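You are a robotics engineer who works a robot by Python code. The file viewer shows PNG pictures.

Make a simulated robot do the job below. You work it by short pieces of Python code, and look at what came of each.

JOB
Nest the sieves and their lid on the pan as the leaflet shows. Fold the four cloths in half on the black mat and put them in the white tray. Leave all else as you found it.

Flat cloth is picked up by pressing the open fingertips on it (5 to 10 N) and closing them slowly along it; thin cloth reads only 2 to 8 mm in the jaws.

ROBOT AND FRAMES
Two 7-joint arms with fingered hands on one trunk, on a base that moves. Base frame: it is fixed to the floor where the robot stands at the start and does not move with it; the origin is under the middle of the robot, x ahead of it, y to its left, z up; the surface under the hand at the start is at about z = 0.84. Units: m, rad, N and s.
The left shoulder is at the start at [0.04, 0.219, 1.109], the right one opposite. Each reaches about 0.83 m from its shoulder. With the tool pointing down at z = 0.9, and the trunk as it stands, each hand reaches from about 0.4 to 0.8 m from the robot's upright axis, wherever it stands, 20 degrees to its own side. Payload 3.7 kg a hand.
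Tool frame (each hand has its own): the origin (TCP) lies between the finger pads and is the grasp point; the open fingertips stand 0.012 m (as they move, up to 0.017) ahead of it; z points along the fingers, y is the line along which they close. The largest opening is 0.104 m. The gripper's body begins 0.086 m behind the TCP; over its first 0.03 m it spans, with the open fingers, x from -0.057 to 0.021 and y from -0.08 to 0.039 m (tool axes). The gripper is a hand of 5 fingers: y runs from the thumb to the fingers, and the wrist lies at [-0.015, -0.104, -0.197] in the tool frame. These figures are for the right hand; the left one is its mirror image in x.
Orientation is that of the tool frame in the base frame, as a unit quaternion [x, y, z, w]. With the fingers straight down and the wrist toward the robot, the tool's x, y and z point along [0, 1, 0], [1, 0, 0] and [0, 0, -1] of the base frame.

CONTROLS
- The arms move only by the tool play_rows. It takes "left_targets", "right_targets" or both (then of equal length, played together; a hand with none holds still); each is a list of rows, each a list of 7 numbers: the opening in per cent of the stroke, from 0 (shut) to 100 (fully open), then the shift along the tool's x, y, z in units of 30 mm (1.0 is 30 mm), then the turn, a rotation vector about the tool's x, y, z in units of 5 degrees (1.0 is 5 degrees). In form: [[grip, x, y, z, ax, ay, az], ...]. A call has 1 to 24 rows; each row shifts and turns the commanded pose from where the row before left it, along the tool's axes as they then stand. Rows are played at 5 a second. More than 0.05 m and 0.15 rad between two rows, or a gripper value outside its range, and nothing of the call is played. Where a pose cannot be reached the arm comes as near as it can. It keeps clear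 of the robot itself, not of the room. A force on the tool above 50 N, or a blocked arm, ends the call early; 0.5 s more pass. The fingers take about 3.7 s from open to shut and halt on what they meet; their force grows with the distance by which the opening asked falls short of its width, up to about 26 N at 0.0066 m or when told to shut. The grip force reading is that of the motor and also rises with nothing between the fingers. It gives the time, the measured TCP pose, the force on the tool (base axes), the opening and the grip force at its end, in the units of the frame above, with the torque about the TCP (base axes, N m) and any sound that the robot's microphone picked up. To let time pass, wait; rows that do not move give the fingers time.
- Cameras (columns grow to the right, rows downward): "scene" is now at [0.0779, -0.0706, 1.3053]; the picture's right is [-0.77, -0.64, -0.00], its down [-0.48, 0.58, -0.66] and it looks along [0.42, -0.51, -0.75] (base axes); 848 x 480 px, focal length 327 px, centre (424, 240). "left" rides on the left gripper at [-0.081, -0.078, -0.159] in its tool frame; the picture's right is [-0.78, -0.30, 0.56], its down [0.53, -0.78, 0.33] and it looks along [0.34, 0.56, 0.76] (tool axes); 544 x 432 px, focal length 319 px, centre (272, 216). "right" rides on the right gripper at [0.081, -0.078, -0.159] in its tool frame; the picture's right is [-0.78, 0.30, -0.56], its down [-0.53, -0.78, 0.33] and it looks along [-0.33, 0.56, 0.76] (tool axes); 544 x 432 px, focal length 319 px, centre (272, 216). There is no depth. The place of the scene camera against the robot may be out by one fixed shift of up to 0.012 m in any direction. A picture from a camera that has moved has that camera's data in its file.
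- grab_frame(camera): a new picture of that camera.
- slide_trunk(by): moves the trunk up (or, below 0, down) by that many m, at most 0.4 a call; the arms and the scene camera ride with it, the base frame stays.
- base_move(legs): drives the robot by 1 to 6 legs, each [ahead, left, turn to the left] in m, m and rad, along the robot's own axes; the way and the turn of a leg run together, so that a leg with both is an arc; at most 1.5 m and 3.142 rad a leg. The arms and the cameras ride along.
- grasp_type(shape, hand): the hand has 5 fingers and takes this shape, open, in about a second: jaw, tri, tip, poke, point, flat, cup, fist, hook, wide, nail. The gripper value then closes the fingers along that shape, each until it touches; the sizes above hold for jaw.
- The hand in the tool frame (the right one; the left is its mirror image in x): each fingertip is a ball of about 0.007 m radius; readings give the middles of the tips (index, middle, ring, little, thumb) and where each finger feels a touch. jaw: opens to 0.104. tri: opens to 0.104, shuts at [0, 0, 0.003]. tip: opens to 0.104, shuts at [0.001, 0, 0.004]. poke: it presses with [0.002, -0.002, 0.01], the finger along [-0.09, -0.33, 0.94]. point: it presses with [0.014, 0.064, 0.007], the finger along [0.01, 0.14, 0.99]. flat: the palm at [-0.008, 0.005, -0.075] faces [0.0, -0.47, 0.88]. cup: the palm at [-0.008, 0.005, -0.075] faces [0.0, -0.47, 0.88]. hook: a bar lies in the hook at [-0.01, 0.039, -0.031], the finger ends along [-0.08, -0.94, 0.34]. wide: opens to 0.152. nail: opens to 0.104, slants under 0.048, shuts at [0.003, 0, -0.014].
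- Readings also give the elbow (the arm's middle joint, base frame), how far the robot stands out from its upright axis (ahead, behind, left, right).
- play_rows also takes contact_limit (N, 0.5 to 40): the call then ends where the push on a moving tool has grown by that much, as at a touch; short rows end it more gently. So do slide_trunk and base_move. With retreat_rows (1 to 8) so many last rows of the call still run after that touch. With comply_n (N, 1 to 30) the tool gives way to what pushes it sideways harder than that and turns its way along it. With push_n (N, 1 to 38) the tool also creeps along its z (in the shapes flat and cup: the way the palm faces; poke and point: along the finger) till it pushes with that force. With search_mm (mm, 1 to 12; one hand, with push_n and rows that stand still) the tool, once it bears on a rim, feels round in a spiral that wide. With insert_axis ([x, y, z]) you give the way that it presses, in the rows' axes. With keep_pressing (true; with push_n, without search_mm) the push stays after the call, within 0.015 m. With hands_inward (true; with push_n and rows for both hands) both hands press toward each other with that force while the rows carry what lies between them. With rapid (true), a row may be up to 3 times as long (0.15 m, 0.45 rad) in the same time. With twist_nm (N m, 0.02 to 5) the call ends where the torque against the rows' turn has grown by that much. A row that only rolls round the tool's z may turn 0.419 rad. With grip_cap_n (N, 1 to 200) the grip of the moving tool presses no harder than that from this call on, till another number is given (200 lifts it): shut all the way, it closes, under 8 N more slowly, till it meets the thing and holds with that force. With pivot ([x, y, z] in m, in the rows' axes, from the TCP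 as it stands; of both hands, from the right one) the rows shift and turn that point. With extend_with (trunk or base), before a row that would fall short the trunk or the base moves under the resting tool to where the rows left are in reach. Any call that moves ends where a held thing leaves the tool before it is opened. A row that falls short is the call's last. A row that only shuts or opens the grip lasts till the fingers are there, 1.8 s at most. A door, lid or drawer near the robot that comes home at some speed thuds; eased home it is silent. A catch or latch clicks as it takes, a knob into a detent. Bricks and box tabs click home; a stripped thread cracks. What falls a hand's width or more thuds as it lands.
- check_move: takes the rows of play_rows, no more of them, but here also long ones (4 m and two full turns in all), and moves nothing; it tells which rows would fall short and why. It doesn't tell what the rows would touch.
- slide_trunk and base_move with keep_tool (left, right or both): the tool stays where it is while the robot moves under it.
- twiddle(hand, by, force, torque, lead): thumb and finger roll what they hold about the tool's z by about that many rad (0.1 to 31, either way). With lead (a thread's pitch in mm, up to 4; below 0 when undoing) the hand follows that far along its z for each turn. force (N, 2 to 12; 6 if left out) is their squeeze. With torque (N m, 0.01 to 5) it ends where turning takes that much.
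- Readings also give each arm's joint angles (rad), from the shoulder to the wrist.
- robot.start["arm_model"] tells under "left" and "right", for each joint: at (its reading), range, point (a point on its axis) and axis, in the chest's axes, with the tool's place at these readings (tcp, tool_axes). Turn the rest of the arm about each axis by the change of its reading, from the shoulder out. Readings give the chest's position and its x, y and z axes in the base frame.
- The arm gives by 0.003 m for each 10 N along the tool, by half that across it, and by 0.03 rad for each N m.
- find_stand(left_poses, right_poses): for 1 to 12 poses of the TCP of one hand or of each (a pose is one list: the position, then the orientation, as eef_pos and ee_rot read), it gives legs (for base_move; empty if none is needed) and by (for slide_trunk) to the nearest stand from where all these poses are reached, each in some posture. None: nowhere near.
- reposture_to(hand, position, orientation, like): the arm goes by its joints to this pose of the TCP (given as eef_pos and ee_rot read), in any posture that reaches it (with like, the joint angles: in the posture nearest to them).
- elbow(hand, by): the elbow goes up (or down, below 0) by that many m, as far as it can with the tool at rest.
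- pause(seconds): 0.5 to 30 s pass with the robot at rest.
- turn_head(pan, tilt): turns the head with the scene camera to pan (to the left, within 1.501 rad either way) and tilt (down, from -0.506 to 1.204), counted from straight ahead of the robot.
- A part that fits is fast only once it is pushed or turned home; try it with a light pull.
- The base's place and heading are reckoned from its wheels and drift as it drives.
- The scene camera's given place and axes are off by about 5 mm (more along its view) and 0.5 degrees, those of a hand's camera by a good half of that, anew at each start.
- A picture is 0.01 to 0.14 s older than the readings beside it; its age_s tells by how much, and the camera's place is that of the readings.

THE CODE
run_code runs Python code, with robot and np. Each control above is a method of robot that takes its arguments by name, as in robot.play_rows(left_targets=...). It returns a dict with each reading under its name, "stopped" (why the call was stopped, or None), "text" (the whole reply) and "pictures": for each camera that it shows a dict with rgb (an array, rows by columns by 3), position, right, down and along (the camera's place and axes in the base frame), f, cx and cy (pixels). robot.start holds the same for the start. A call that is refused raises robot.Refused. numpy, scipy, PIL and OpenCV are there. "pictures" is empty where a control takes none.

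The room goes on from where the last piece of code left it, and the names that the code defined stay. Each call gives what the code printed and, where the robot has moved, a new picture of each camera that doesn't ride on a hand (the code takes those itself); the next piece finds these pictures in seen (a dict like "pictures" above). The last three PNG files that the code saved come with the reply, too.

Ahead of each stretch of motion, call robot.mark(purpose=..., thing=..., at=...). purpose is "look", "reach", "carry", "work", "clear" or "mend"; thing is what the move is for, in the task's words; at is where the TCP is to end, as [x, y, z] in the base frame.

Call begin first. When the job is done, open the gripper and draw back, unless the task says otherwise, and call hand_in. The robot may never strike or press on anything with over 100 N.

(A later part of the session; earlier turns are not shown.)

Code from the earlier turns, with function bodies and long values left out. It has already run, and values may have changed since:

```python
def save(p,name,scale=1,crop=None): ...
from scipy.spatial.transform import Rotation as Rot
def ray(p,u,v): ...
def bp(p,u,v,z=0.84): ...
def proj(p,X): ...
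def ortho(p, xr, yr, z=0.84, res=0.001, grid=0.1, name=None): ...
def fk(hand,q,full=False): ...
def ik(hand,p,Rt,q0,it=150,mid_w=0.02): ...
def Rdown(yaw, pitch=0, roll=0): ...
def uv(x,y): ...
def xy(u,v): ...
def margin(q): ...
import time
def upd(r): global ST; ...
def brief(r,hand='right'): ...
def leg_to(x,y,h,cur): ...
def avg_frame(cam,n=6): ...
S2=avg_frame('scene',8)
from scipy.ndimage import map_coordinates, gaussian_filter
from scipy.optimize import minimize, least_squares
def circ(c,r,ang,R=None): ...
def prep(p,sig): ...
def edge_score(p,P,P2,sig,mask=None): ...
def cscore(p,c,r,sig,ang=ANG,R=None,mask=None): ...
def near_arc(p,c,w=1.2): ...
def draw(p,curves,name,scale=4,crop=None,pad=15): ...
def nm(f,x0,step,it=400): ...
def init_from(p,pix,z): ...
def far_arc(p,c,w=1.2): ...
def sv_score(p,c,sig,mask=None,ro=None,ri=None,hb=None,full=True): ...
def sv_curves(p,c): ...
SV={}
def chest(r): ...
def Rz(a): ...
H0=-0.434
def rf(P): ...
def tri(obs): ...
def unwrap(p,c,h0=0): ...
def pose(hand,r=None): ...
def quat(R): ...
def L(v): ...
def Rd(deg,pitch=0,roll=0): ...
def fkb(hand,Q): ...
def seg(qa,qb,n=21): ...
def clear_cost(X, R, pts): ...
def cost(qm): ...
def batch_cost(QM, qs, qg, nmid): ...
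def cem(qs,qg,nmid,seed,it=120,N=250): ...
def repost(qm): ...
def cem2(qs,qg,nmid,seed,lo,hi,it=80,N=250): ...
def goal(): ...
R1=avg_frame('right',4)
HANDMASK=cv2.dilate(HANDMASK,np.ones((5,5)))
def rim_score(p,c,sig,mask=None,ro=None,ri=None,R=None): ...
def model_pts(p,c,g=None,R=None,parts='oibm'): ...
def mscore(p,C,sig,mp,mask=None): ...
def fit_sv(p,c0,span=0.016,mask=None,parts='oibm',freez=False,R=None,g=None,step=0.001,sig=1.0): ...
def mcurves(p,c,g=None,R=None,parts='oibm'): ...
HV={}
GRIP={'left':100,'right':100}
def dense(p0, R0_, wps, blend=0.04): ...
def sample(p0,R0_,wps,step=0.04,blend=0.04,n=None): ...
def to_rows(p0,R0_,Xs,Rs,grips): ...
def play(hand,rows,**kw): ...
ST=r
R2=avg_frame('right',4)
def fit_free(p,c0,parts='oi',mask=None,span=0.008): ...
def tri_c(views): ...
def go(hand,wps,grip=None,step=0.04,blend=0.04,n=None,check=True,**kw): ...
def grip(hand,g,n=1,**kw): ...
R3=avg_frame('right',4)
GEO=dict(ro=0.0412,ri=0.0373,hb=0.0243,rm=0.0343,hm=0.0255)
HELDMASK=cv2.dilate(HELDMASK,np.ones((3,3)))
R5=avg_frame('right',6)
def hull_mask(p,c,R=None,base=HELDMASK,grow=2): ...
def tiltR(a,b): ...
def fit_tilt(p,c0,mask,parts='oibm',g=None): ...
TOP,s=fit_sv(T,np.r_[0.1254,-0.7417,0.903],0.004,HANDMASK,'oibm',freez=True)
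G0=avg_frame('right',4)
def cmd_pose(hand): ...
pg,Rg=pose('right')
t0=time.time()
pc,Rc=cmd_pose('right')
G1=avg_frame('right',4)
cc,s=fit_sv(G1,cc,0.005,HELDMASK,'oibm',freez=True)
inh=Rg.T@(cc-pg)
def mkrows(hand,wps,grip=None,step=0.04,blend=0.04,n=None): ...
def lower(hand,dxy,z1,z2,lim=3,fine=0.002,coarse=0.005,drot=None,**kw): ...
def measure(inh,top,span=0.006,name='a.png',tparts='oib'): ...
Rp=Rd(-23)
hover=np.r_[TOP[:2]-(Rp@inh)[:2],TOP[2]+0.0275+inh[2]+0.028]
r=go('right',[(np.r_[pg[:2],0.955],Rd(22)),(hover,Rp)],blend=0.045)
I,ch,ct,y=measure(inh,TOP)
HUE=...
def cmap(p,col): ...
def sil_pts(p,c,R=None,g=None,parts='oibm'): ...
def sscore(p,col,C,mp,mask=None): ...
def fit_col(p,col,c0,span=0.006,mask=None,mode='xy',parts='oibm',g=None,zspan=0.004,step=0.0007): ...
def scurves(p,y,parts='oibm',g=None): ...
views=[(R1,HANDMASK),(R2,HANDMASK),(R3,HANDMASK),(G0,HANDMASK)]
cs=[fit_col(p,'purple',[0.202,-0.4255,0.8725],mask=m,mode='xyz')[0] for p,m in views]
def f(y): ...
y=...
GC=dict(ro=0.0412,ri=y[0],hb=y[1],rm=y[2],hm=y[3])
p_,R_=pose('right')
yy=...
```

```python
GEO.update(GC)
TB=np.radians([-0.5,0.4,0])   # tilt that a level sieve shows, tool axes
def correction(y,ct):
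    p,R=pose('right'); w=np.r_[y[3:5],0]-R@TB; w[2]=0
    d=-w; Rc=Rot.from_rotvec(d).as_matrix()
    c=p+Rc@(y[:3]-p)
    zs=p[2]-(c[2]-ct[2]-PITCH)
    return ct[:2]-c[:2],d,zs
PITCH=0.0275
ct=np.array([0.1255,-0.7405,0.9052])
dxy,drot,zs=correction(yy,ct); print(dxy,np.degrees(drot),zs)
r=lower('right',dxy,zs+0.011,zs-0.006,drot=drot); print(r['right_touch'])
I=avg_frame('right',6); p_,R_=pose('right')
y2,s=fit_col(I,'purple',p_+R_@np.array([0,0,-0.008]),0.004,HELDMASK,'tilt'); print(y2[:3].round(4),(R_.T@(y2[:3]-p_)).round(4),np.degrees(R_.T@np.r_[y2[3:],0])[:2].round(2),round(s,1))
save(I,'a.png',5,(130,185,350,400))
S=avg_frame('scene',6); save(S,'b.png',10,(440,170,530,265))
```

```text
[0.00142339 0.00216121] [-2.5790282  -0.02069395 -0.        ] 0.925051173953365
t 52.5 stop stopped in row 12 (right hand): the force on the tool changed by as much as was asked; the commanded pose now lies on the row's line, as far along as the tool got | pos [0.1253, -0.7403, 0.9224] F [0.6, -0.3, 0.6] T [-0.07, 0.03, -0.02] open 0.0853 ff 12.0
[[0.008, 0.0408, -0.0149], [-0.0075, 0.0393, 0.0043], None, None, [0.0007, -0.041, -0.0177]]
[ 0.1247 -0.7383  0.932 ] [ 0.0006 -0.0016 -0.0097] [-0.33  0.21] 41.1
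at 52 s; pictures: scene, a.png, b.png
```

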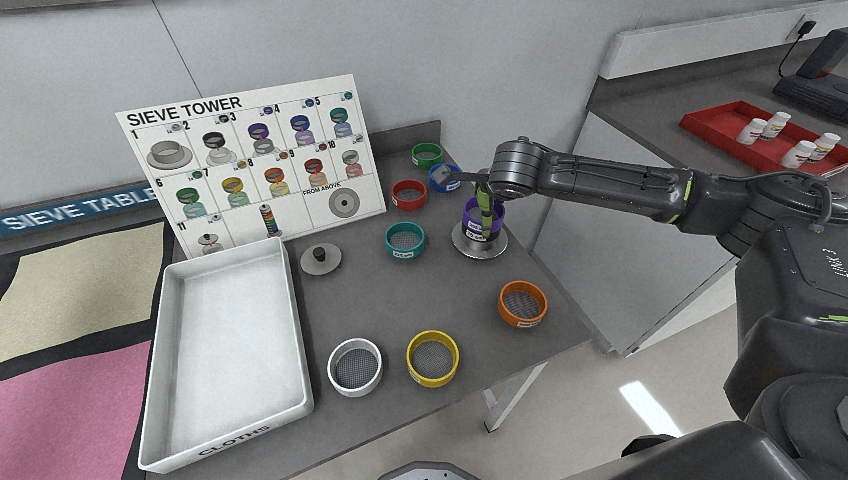

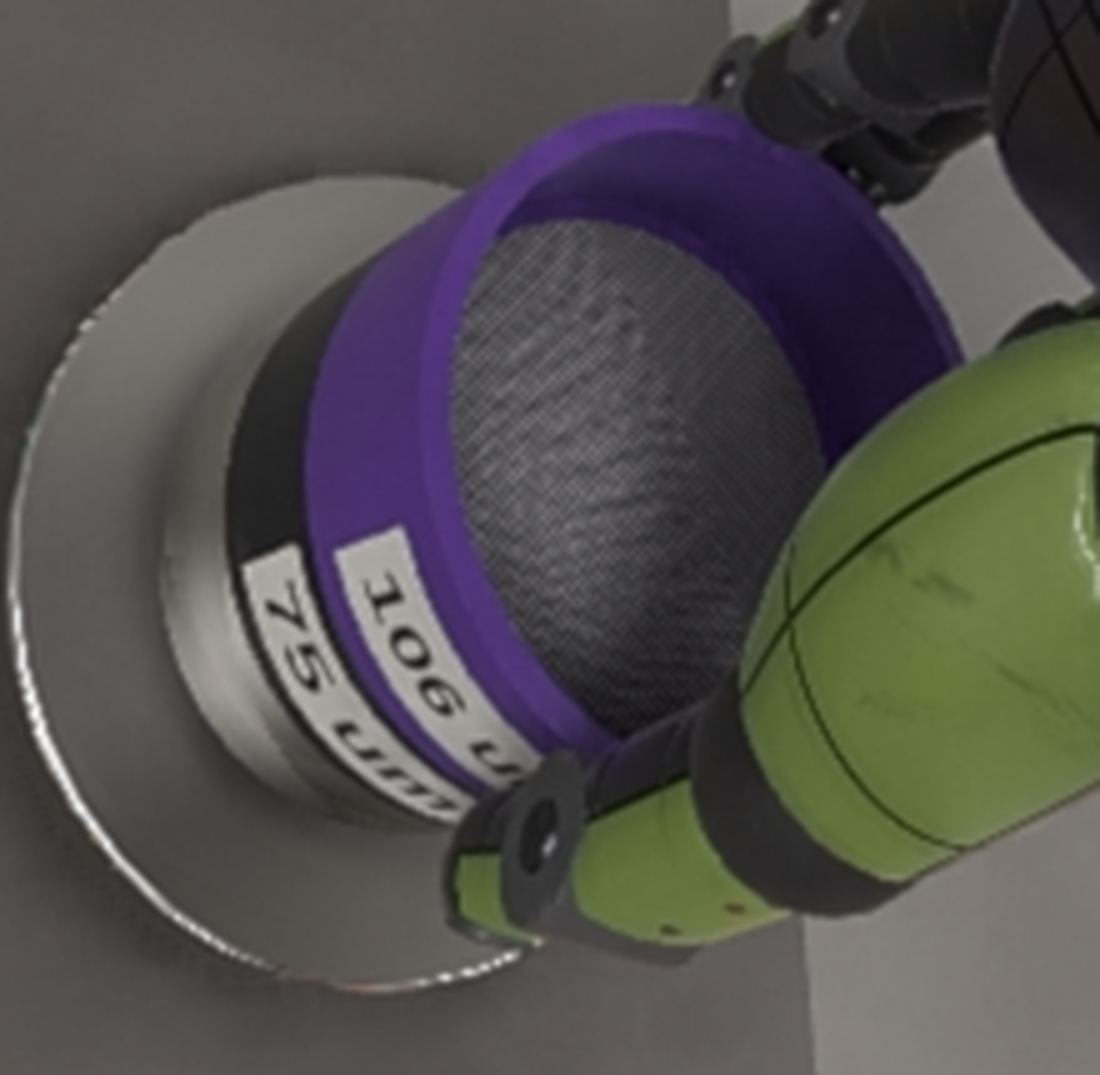

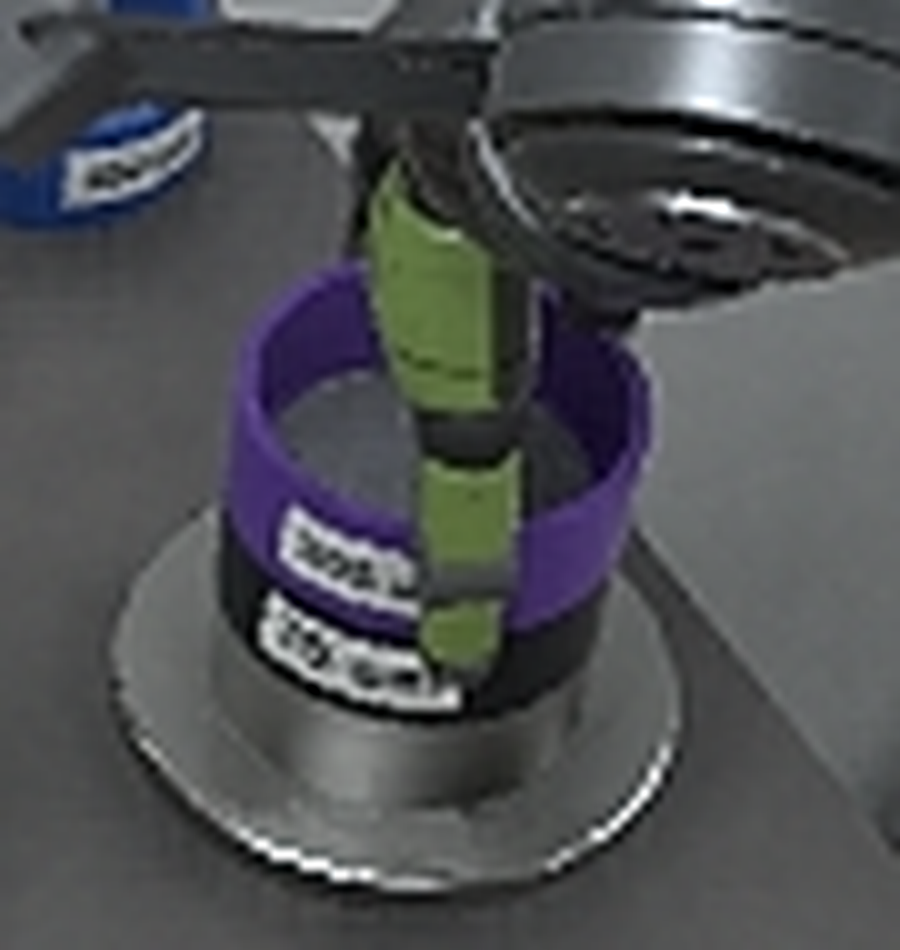

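```python
def press_release(col,push=6):
    p0,R0_=pose('right')
    robot.mark(purpose='work',thing='press the %s sieve home'%col,at=L(p0-[0,0,0.001]))
    r=grip('right',0,n=4,push_n=push)
    robot.mark(purpose='clear',thing='%s sieve'%col,at=L(p0+[0,0,0.05]))
    r=grip('right',100)
    T=avg_frame('right',6); pT,RT=pose('right')
    y,s=fit_col(T,col,pT+RT@np.array([0,0,-0.008]),0.005,HANDMASK,'tilt'); c,s=fit_col(T,col,y[:3],0.002,HANDMASK,'xyz')
    print('released: top',c.round(4),'tilt fit',y[:3].round(4),np.degrees(RT.T@np.r_[y[3:],0])[:2].round(2),round(s,1))
    return T,c
T,TOP=press_release('purple'); save(T,'a.png',5,(130,185,350,400))
pT,RT=pose('right')
robot.mark(purpose='reach',thing='blue sieve',at=L(SV['blue']+[0.013,0.003,-0.012]))
r=go('right',[(pT+[0,0,0.035],Rd(-23)),(pT+Rz(H0)@[0.04,0,0.065],Rd(10))],blend=0.025)
Sa=avg_frame('scene',6)
r=upd(robot.base_move(legs=[[0.11,0,0]])); brief(r); print(r['robot x, y, heading'],r['right_joint angles'])
I=avg_frame('right',4); save(I,'b.png',2)
```

```text
t 53.4 stop None | pos [0.1253, -0.7402, 0.9219] F [0.4, 0.0, 5.5] T [-0.03, 0.08, -0.03] open 0.0853 ff 12.0
t 55.4 stop None | pos [0.1256, -0.7405, 0.9216] F [0.2, 0.1, 0.2] T [-0.01, 0.05, 0.0] open 0.0974 ff 0.0
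released: top [ 0.1247 -0.7385  0.9329] tilt fit [ 0.1245 -0.7386  0.9326] [-0.38  0.42] 38.2
t 61.8 stop None | pos [0.1622, -0.7575, 0.9859] F [0.1, 0.2, -0.3] T [-0.03, 0.0, -0.01] open 0.0971 ff 0.1
t 66.2 stop None | pos [0.262, -0.8032, 0.9856] F [-0.3, 0.0, -0.2] T [-0.02, -0.05, 0.01] open 0.0971 ff 0.1
[-0.1201, -0.2953, -0.435] [1.323, 1.059, -1.248, 1.703, 1.171, -1.108, 0.496]
at 68 s; pictures: scene, a.png, b.png
```

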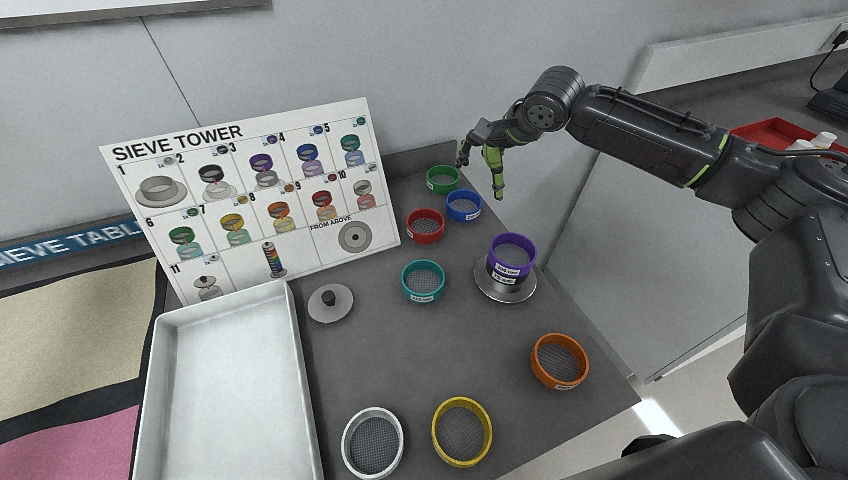

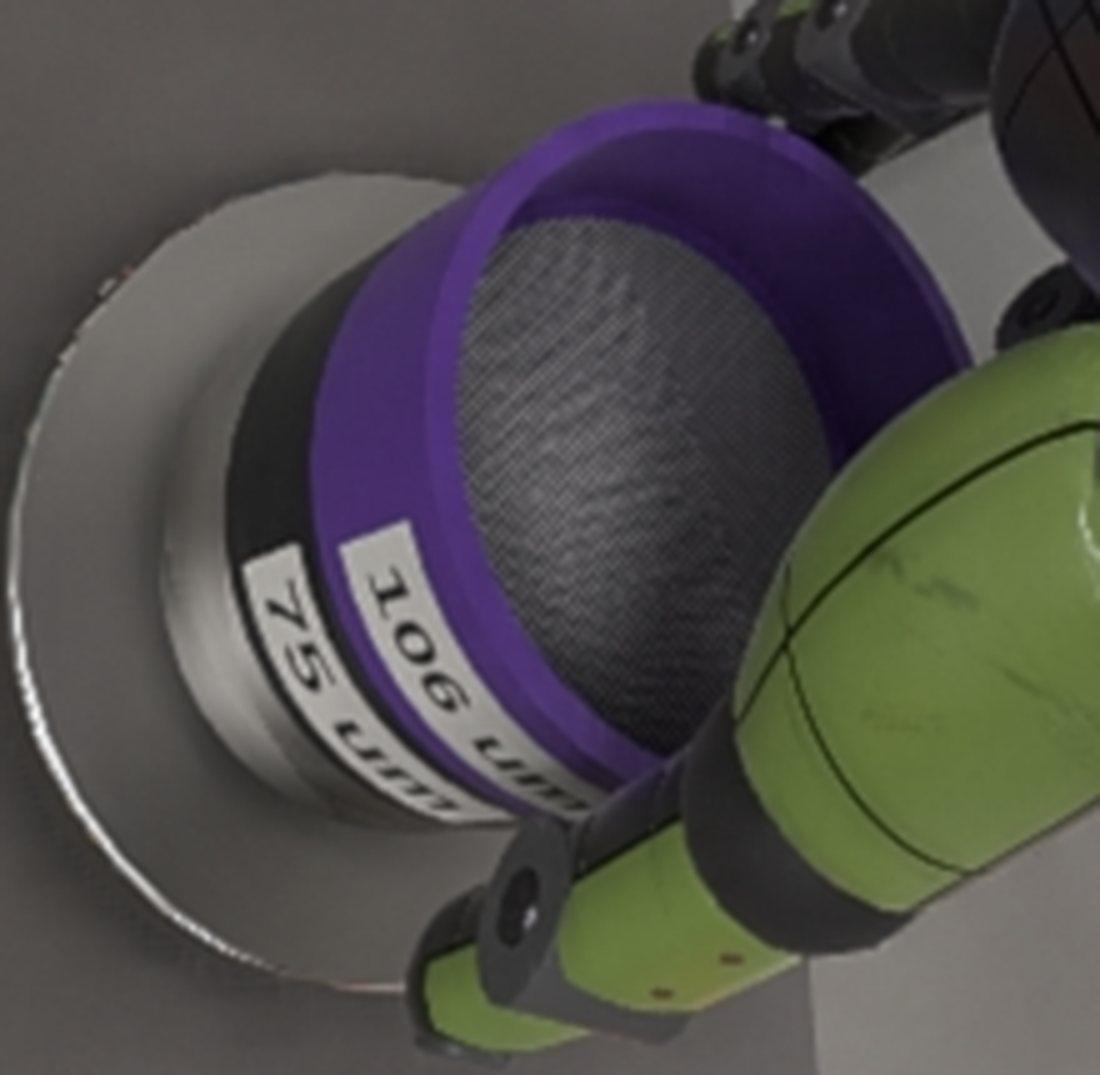

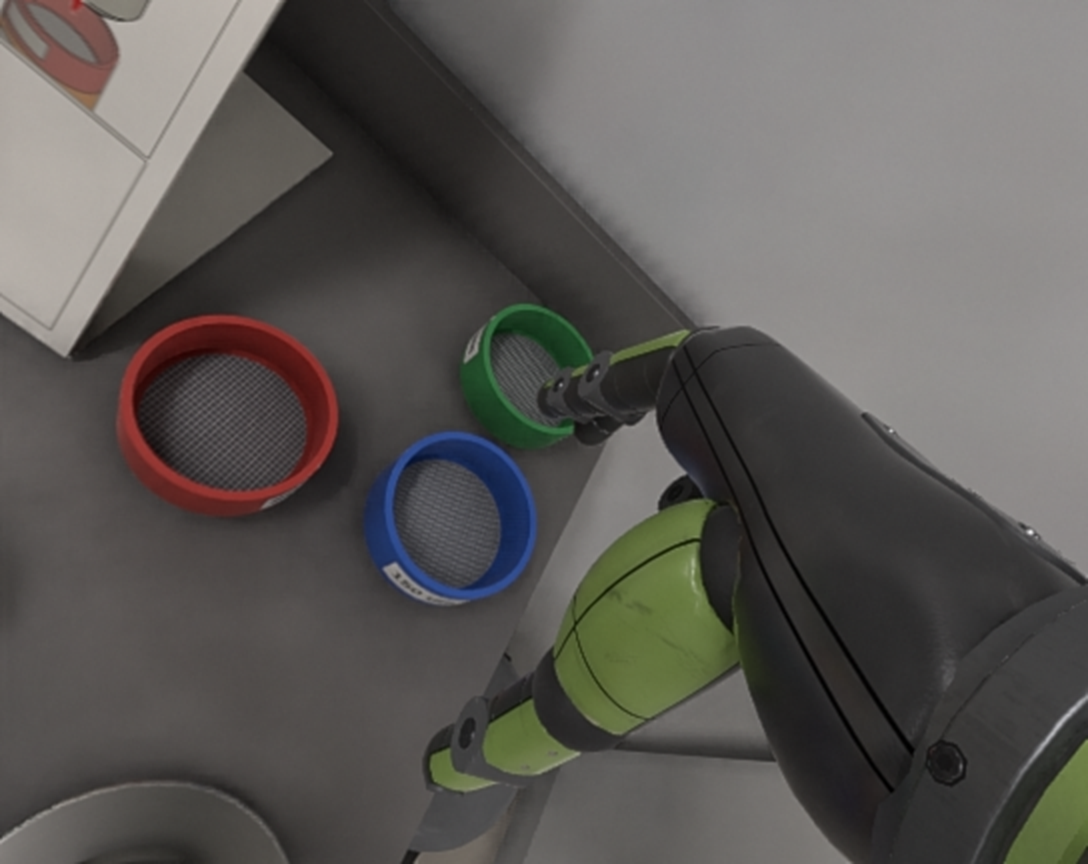

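```python
ZR=0.8745
print(ST['right_fingertips'])
cur=[]
for k in ('blue','red','green'):
    HV[k],s=fit_col(I,k,np.r_[SV[k][:2]+[0.014,0.002],ZR],0.015,HANDMASK,'xy',step=0.001); c3,s3=fit_col(I,k,HV[k],0.003,HANDMASK,'xyz')
    print(k,HV[k].round(4),round(s,1),c3.round(4),rf(HV[k]).round(3)); cur+=scurves(I,HV[k])
print('upstand foot',rf(bp(I,160,48,0.84)).round(3),rf(bp(I,265,147,0.84)).round(3),'top',rf(bp(I,225,42,0.90)).round(3),rf(bp(I,335,160,0.90)).round(3))
print('leaflet corner',rf(bp(I,35,178,0.84)).round(3),rf(bp(I,166,77,0.84)).round(3))
draw(I,cur,'a.png',4)
Sb=avg_frame('scene',6); cur=[]
def scene_fit(Sx,k,c0,span=0.02): return fit_col(Sx,k,c0,span,None,'xy',step=0.001)[0]
for k in ('blue','red','green','teal','yellow','orange'):
    a=scene_fit(Sa,k,np.r_[SV[k][:2],ZR]); b=scene_fit(Sb,k,np.r_[SV[k][:2],ZR]); print(k,a.round(4),((b-a)*1000).round(1),'hand-scene',((HV[k]-b)*1000).round(1) if k in ('blue','red','green') else ''); cur+=scurves(Sb,b)
b=scene_fit(Sb,'purple',TOP); print('tower scene',b,(TOP-b).round(4)); cur+=scurves(Sb,b)
draw(Sb,cur,'b.png',3.5);
```

```text
[[0.0089, 0.0588, 0.0032], [-0.0087, 0.0588, 0.0047], [-0.0256, -0.0067, -0.0555], [-0.036, -0.0081, -0.0632], [-0.0003, -0.0599, 0.0008]]
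blue [ 0.3092 -0.829   0.8745] 69.2 [ 0.3086 -0.8282  0.8762] [ 0.723 -0.303  0.874]
red [ 0.3268 -0.7184  0.8745] 62.0 [ 0.326  -0.7183  0.8764] [ 0.693 -0.196  0.874]
green [ 0.4086 -0.8653  0.8745] 35.7 [ 0.4065 -0.864   0.8774] [ 0.829 -0.295  0.874]
upstand foot [ 0.894 -0.089  0.84 ] [ 0.9   -0.265  0.84 ] top [ 0.914 -0.146  0.9  ] [ 0.911 -0.339  0.9  ]
leaflet corner [ 0.676 -0.132  0.84 ] [ 0.865 -0.121  0.84 ]
blue [ 0.3007 -0.8339  0.8745] [-1.5  0.2  0. ] hand-scene [9.9 4.7 0. ]
red [ 0.3177 -0.7233  0.8745] [-1.   0.2  0. ] hand-scene [10.   4.7  0. ]
green [ 0.4021 -0.8687  0.8745] [-1.   0.3  0. ] hand-scene [7.5 3.2 0. ]
teal [ 0.2159 -0.6166  0.8745] [-1.7  0.9  0. ] hand-scene 
yellow [ 0.001  -0.4775  0.8745] [-2.3  0.6  0. ] hand-scene 
orange [-0.0446 -0.6598  0.8745] [-2.4 -3.   0. ] hand-scene 
tower scene [ 0.11483088 -0.74360528  0.93291674] [0.0099 0.0051 0.    ]
at 72 s; pictures: a.png, b.png
```

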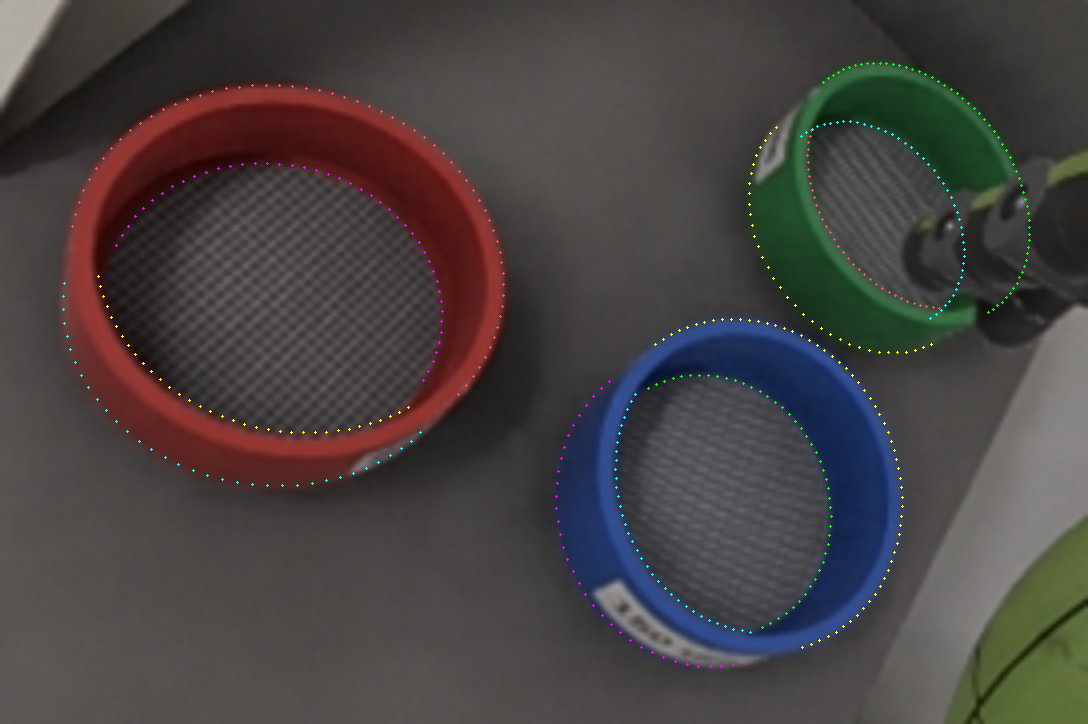

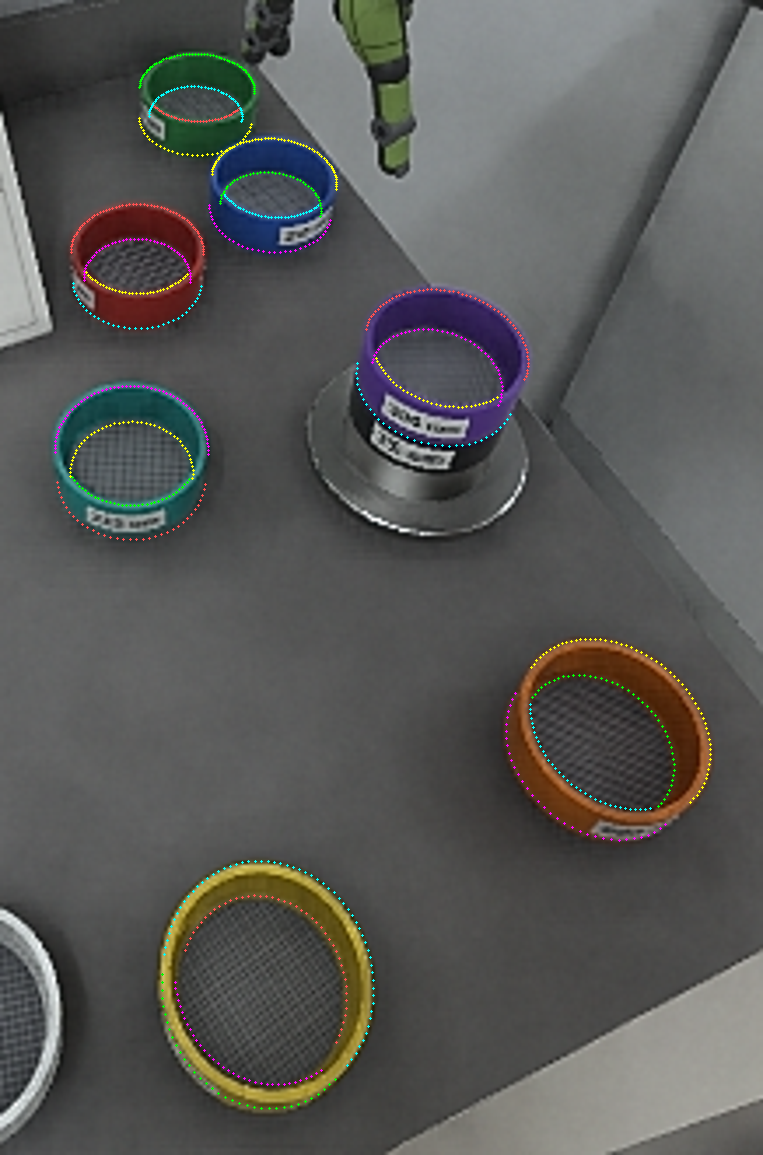

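```python
ZG=0.866
def pick(col,c,yaw,via=(),zpre=0.925):
    Rp=Rd(yaw); t=np.r_[c[:2],ZG]+Rp@[0.0005,0,0]
    robot.mark(purpose='reach',thing='%s sieve'%col,at=L(t))
    r=go('right',list(via)+[(np.r_[t[:2],zpre],Rp),(t,Rp)],blend=0.03)
    G0=avg_frame('right',3); pg,Rg=pose('right')
    cc,s=fit_col(G0,col,np.r_[c[:2],ZR],0.01,HANDMASK,'xy',step=0.001); d=Rg.T@(cc-pg); print('in open hand',d.round(4),round(s,1),r['right_joint angles'])
    if np.abs(d[:2]).max()>0.006 or r['stopped'] or abs(r['right_contact_force'][2])>2:
        save(G0,'a.png',2); raise RuntimeError('look first')
    r=grip('right',0,grip_cap_n=12); print(r['right_touch'])
    G1=avg_frame('right',3); pg,Rg=pose('right')
    y,s=fit_col(G1,col,cc,0.006,HELDMASK,'tilt'); inh=Rg.T@(y[:3]-pg); print('in hand',inh.round(4),np.degrees(Rg.T@np.r_[y[3:],0])[:2].round(2),round(s,1))
    return inh
def hover_pose(inh,top,yaw,h=0.026):
    Rp=Rd(yaw); return np.r_[top[:2]-(Rp@inh)[:2],top[2]+PITCH+inh[2]+h],Rp
def measure(col,tcol,inh,top,name='a.png',span=0.006):
    I=avg_frame('right',6); p,R=pose('right')
    y,s=fit_col(I,col,p+R@inh,0.005,HELDMASK,'tilt')
    M=hull_mask(I,y[:3],tiltR(y[3],y[4]),grow=2)
    ct,st=fit_col(I,tcol,top,span,M,'xy'); cf_,sf=fit_col(I,tcol,ct,0.002,M,'xyz')
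    ce,se=fit_sv(I,ct,0.0015,M,'oib',step=0.0005)
    print('held',y[:3].round(4),'inhand',(R.T@(y[:3]-p)).round(4),np.degrees(R.T@np.r_[y[3:],0])[:2].round(2),round(s,1))
    print('top',ct.round(4),round(st,1),'free z',cf_.round(4),'edges',ce.round(4),'prior',np.round(top,4),'| offset mm',((ct-y[:3])*1000).round(1))
    draw(I,scurves(I,y)+mcurves(I,ct,parts='oib'),name,5,(130,185,350,400))
    return y,ct
TOP=TOP+[-0.0012,0.0003,0]
inh=pick('blue',np.array([0.3088,-0.8285]),42,zpre=0.935)
pg,Rg=pose('right'); hv,Rp=hover_pose(inh,TOP,-18)
robot.mark(purpose='carry',thing='blue sieve onto the purple one',at=L(hv-[0,0,0.026]))
r=go('right',[(np.r_[pg[:2],0.95],Rd(38)),(np.r_[(pg[:2]+hv[:2])/2,hv[2]+0.005],Rd(10)),(hv,Rp)],blend=0.045); print(r['right_touch'],r['right_joint angles'])
y,ct=measure('blue','purple',inh,TOP)
```

```text
t 75.9 stop None | pos [0.3087, -0.8281, 0.8665] F [0.2, 0.3, 0.4] T [-0.06, 0.05, -0.01] open 0.0971 ff 0.1
in open hand [-0.0018  0.0007 -0.008 ] 33.4 [1.127, 0.799, -1.168, 1.082, 1.632, -0.939, -0.632]
t 79.0 stop None | pos [0.3087, -0.828, 0.8665] F [-0.2, 0.2, 0.4] T [-0.04, -0.01, -0.01] open 0.0771 ff 11.9
[[0.008, 0.0418, 0.005], [-0.0069, 0.0425, 0.0037], None, None, [0.0012, -0.0405, 0.0026]]
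in hand [-0.002   0.0003 -0.0081] [-1.69  1.05] 40.7
t 82.1 stop None | pos [0.125, -0.7371, 0.9795] F [0.1, 0.1, -0.2] T [-0.01, 0.02, -0.01] open 0.0777 ff 11.9
[[0.0086, 0.0409, 0.0041], [-0.0085, 0.0418, 0.004], None, None, [0.0012, -0.0397, 0.0029]] [1.239, 1.314, -1.248, 2.361, 0.881, -1.485, 1.358]
held [ 0.1233 -0.7394  0.9849] inhand [-0.0029  0.0003 -0.0054] [-1.04  0.24] 40.0
top [ 0.1225 -0.7374  0.9329] 21.4 free z [ 0.1225 -0.7374  0.9331] edges [ 0.1222 -0.7367  0.9329] prior [ 0.1235 -0.7382  0.9329] | offset mm [ -0.8   2.  -51.9]
at 82 s; pictures: scene, a.png
```

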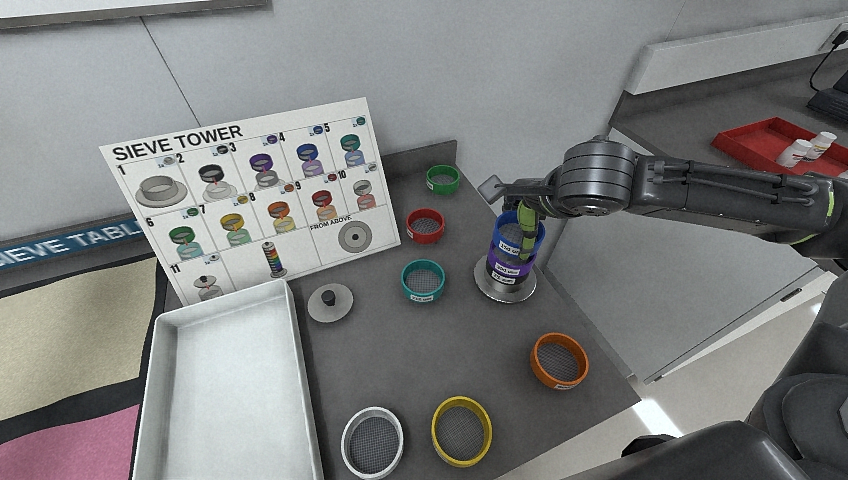

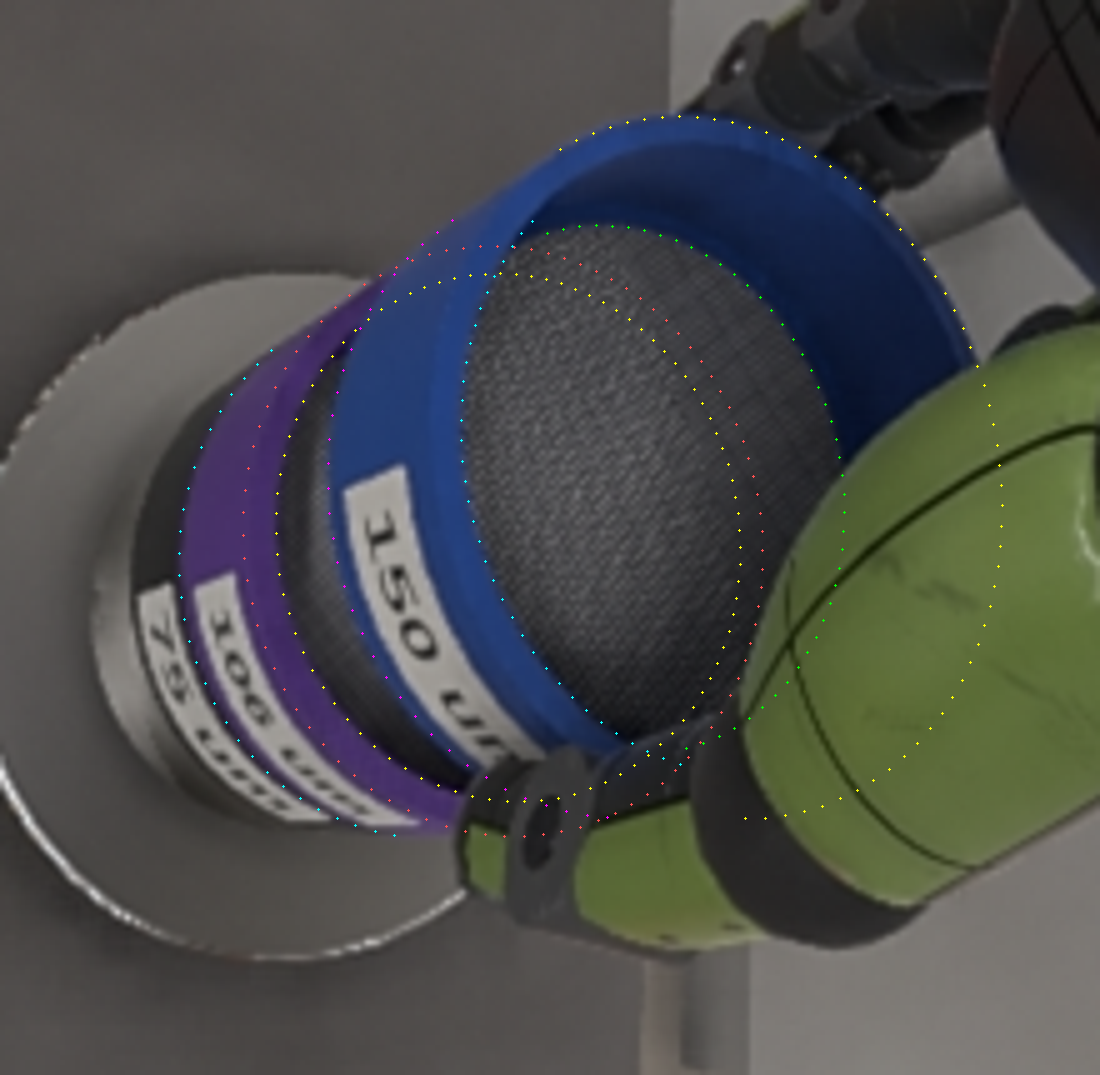

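```python
TB=np.radians([-0.7,0.5,0])
def seat(col,y,ct):
    dxy,drot,zs=correction(y,ct)
    if np.linalg.norm(drot)<np.radians(1.0): drot=drot*0
    print('dxy mm',(dxy*1000).round(1),'rot',np.degrees(drot).round(1),'seated z',round(zs,4))
    p0,R0_=pose('right'); inh=R0_.T@(y[:3]-p0)
    r=lower('right',dxy,zs+0.011,zs-0.008,drot=drot)
    I=avg_frame('right',4); p_,R_=pose('right')
    y2,s=fit_col(I,col,p_+R_@inh,0.004,HELDMASK,'tilt'); tl=np.degrees(R_.T@np.r_[y2[3:],0]-TB)[:2]
    print('now',y2[:3].round(4),'rise mm',round((y2[2]-ct[2])*1000,1),'tcp-zs mm',round((p_[2]-zs)*1000,1),'tilt',tl.round(2),round(s,1))
    save(I,'a.png',5,(130,185,350,400))
    S=avg_frame('scene',6); q=proj(S,y2[:3]).astype(int); save(S,'b.png',8,(q[0]-55,q[1]-35,q[0]+55,q[1]+85))
    return bool(r['stopped']) and (y2[2]-ct[2])<0.0295 and p_[2]-zs<0.002 and np.abs(tl).max()<1.5
ok=seat('blue',y,ct); print(ok)
if ok: T,TOP=press_release('blue')
```

```text
dxy mm [-0.8  2. ] rot [ 0.  0. -0.] seated z 0.9551
t 85.0 stop stopped in row 12 (right hand): the force on the tool changed by as much as was asked; the commanded pose now lies on the row's line, as far along as the tool got | pos [0.1236, -0.7348, 0.9529] F [-0.5, -0.7, 1.3] T [0.03, 0.01, 0.03] open 0.0777 ff 11.7
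now [ 0.1225 -0.7372  0.9585] rise mm 25.5 tcp-zs mm -2.2 tilt [-0.3  -0.81] 39.9
True
t 86.1 stop None | pos [0.1241, -0.735, 0.9524] F [-0.4, -0.3, 4.7] T [0.04, 0.1, 0.01] open 0.0777 ff 12.1
t 88.5 stop None | pos [0.1237, -0.7353, 0.9529] F [0.0, 0.2, 0.4] T [-0.02, 0.03, -0.01] open 0.1024 ff 0.0
released: top [ 0.1228 -0.737   0.9593] tilt fit [ 0.1226 -0.7374  0.9584] [-1.19  0.42] 36.8
at 89 s; pictures: scene, a.png, b.png
```

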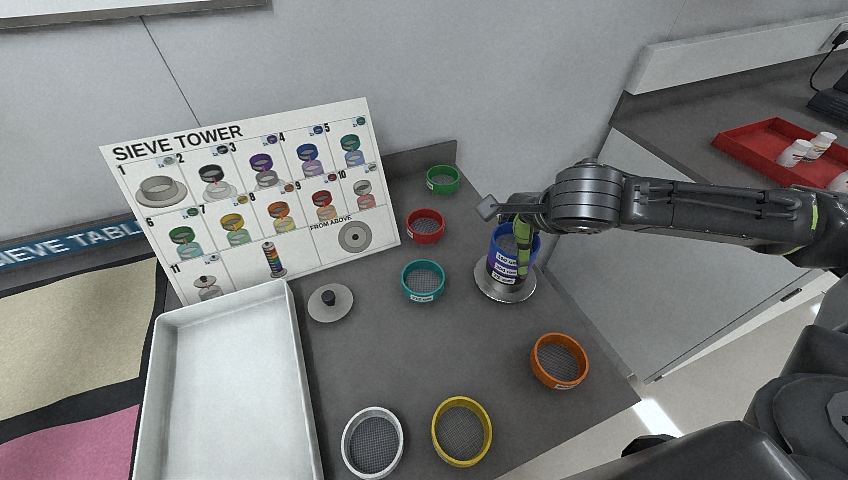

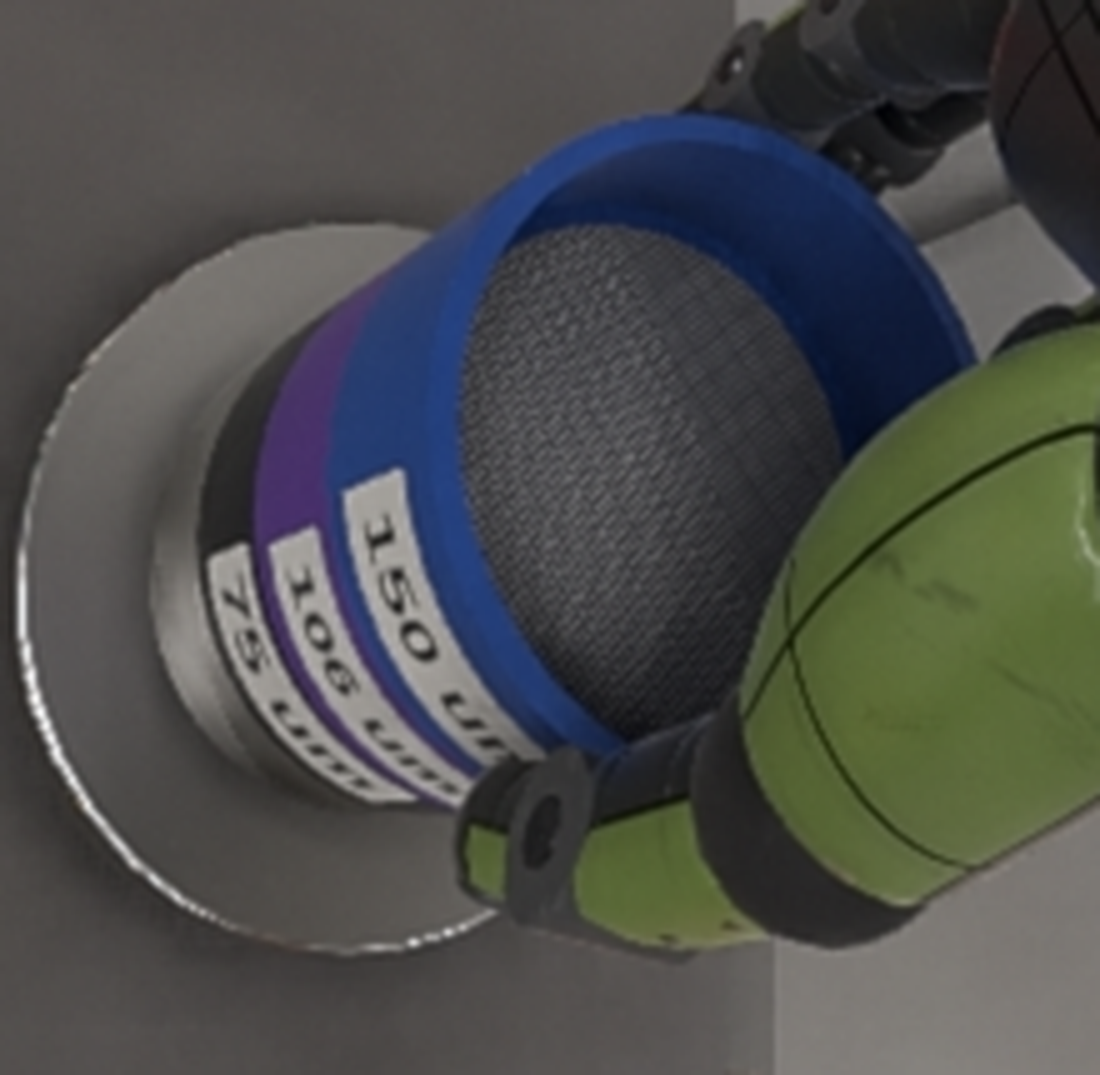

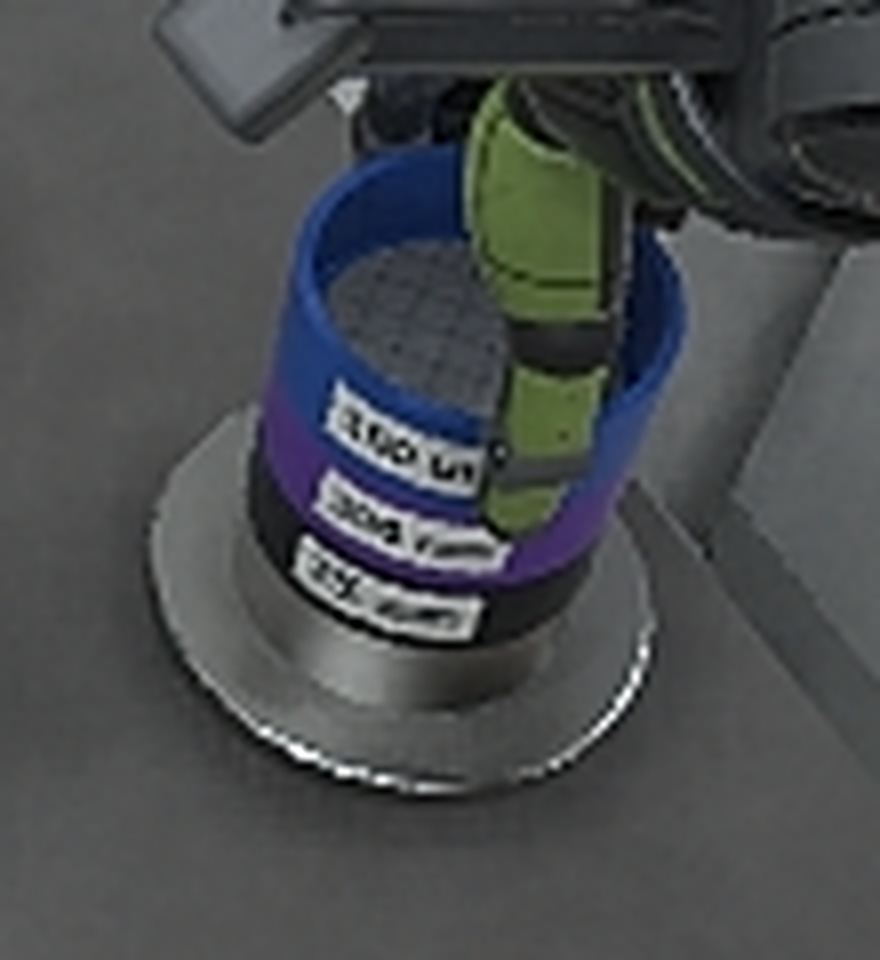

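```python
pT,RT=pose('right')
inh=pick('teal',np.array([0.226,-0.6116]),10,via=[(pT+[0,0,0.05],RT)],zpre=0.975)
pg,Rg=pose('right'); hv,Rp=hover_pose(inh,TOP,-9)
robot.mark(purpose='carry',thing='teal sieve onto the blue one',at=L(hv-[0,0,0.026]))
r=go('right',[(np.r_[pg[:2],hv[2]+0.006],Rd(3)),(hv,Rp)],blend=0.045); print(r['right_touch'],r['right_joint angles'])
y,ct=measure('teal','blue',inh,TOP)
```

```text
t 91.1 stop None | pos [0.2266, -0.6109, 0.8657] F [0.2, 0.2, 0.3] T [-0.02, 0.05, 0.0] open 0.1024 ff 0.2
in open hand [-0.0005 -0.0022 -0.0088] 29.4 [1.059, 0.859, -1.421, 2.124, 0.572, -1.253, 1.18]
t 93.0 stop None | pos [0.2267, -0.6111, 0.8662] F [-0.2, 0.0, 0.3] T [0.01, 0.0, 0.02] open 0.0757 ff 11.6
[[0.0068, 0.0401, 0.0046], [-0.0084, 0.0411, 0.0038], None, None, [0.0001, -0.0411, 0.0029]]
in hand [-0.0012 -0.0019 -0.0065] [-1.15  0.89] 35.9
t 96.0 stop None | pos [0.1254, -0.7368, 1.0069] F [-0.2, 0.3, -0.1] T [-0.04, 0.0, -0.01] open 0.0757 ff 12.2
[[0.0068, 0.0398, 0.0042], [-0.0094, 0.0402, 0.0044], None, None, [-0.0004, -0.0407, 0.0027]] [1.236, 1.361, -1.138, 2.349, 1.009, -1.415, 1.141]
held [ 0.1226 -0.7361  1.0131] inhand [-0.0009 -0.0027 -0.0062] [-1.28  1.04] 33.1
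top [ 0.1226 -0.7364  0.9593] 19.0 free z [ 0.1226 -0.7365  0.9589] edges [ 0.1223 -0.7357  0.9593] prior [ 0.1228 -0.737   0.9593] | offset mm [ -0.   -0.3 -53.8]
at 96 s; pictures: scene, a.png
```

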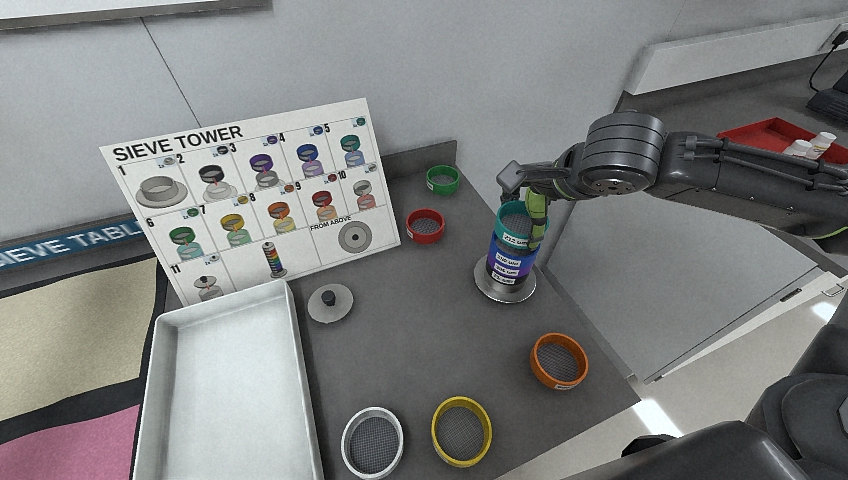

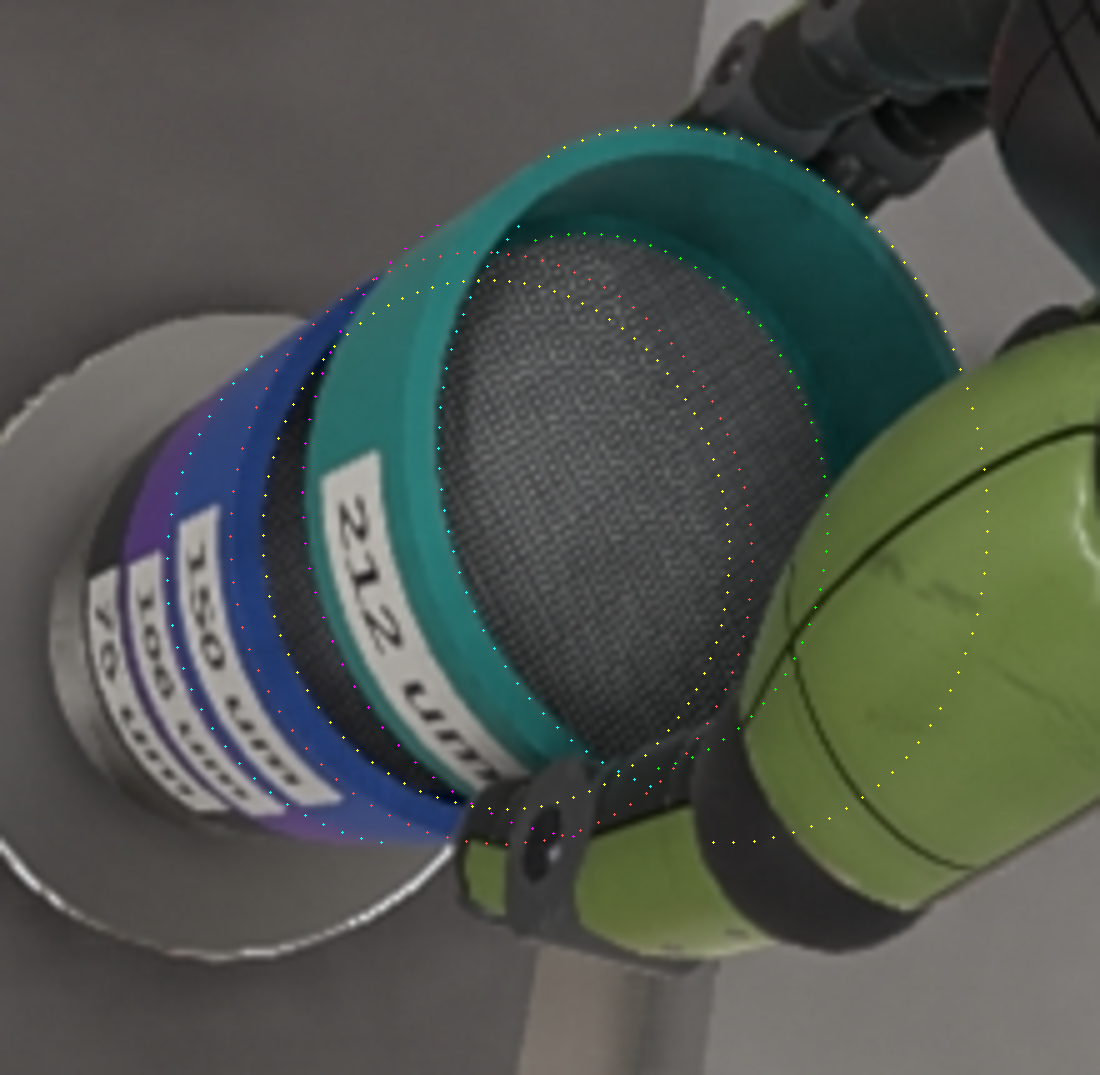

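```python
ok=seat('teal',y,ct); print(ok)
if ok: T,TOP=press_release('teal')
print('upstand top corner',rf(tri([(R5,342.5,16),(R2,526.5,199),(R1,481.5,208)])).round(3),'foot',rf(bp(R5,310,54,0.84)).round(3))
print('leaflet bottom corner',rf(tri([(R5,71.5,56),(R3,392.5,159.5),(I,35,178)])).round(3))
def offs(p,d): q=dict(p); q['position']=np.array(p['position'])+d; return q
d=np.array([0.010,0.0047,0])
print('leaflet top corner',rf(tri([(R1,537,25),(offs(Sb,d),367.5,97),(offs(S2,d),347,31)])).round(3))
```

```text
dxy mm [-0.1 -0.3] rot [-0.  0. -0.] seated z 0.9806
t 98.8 stop stopped in row 11 (right hand): the force on the tool changed by as much as was asked; the commanded pose now lies on the row's line, as far along as the tool got | pos [0.1252, -0.7369, 0.9825] F [0.0, 0.2, 0.6] T [-0.01, 0.04, 0.0] open 0.0754 ff 12.2
now [ 0.1221 -0.7363  0.9893] rise mm 30.0 tcp-zs mm 1.9 tilt [-0.46  0.94] 33.5
False
upstand top corner [ 0.923 -0.372  0.9  ] foot [ 0.904 -0.366  0.84 ]
leaflet bottom corner [ 0.676 -0.134  0.84 ]
leaflet top corner [ 0.831 -0.128  1.099]
at 99 s; pictures: scene, a.png, b.png
```

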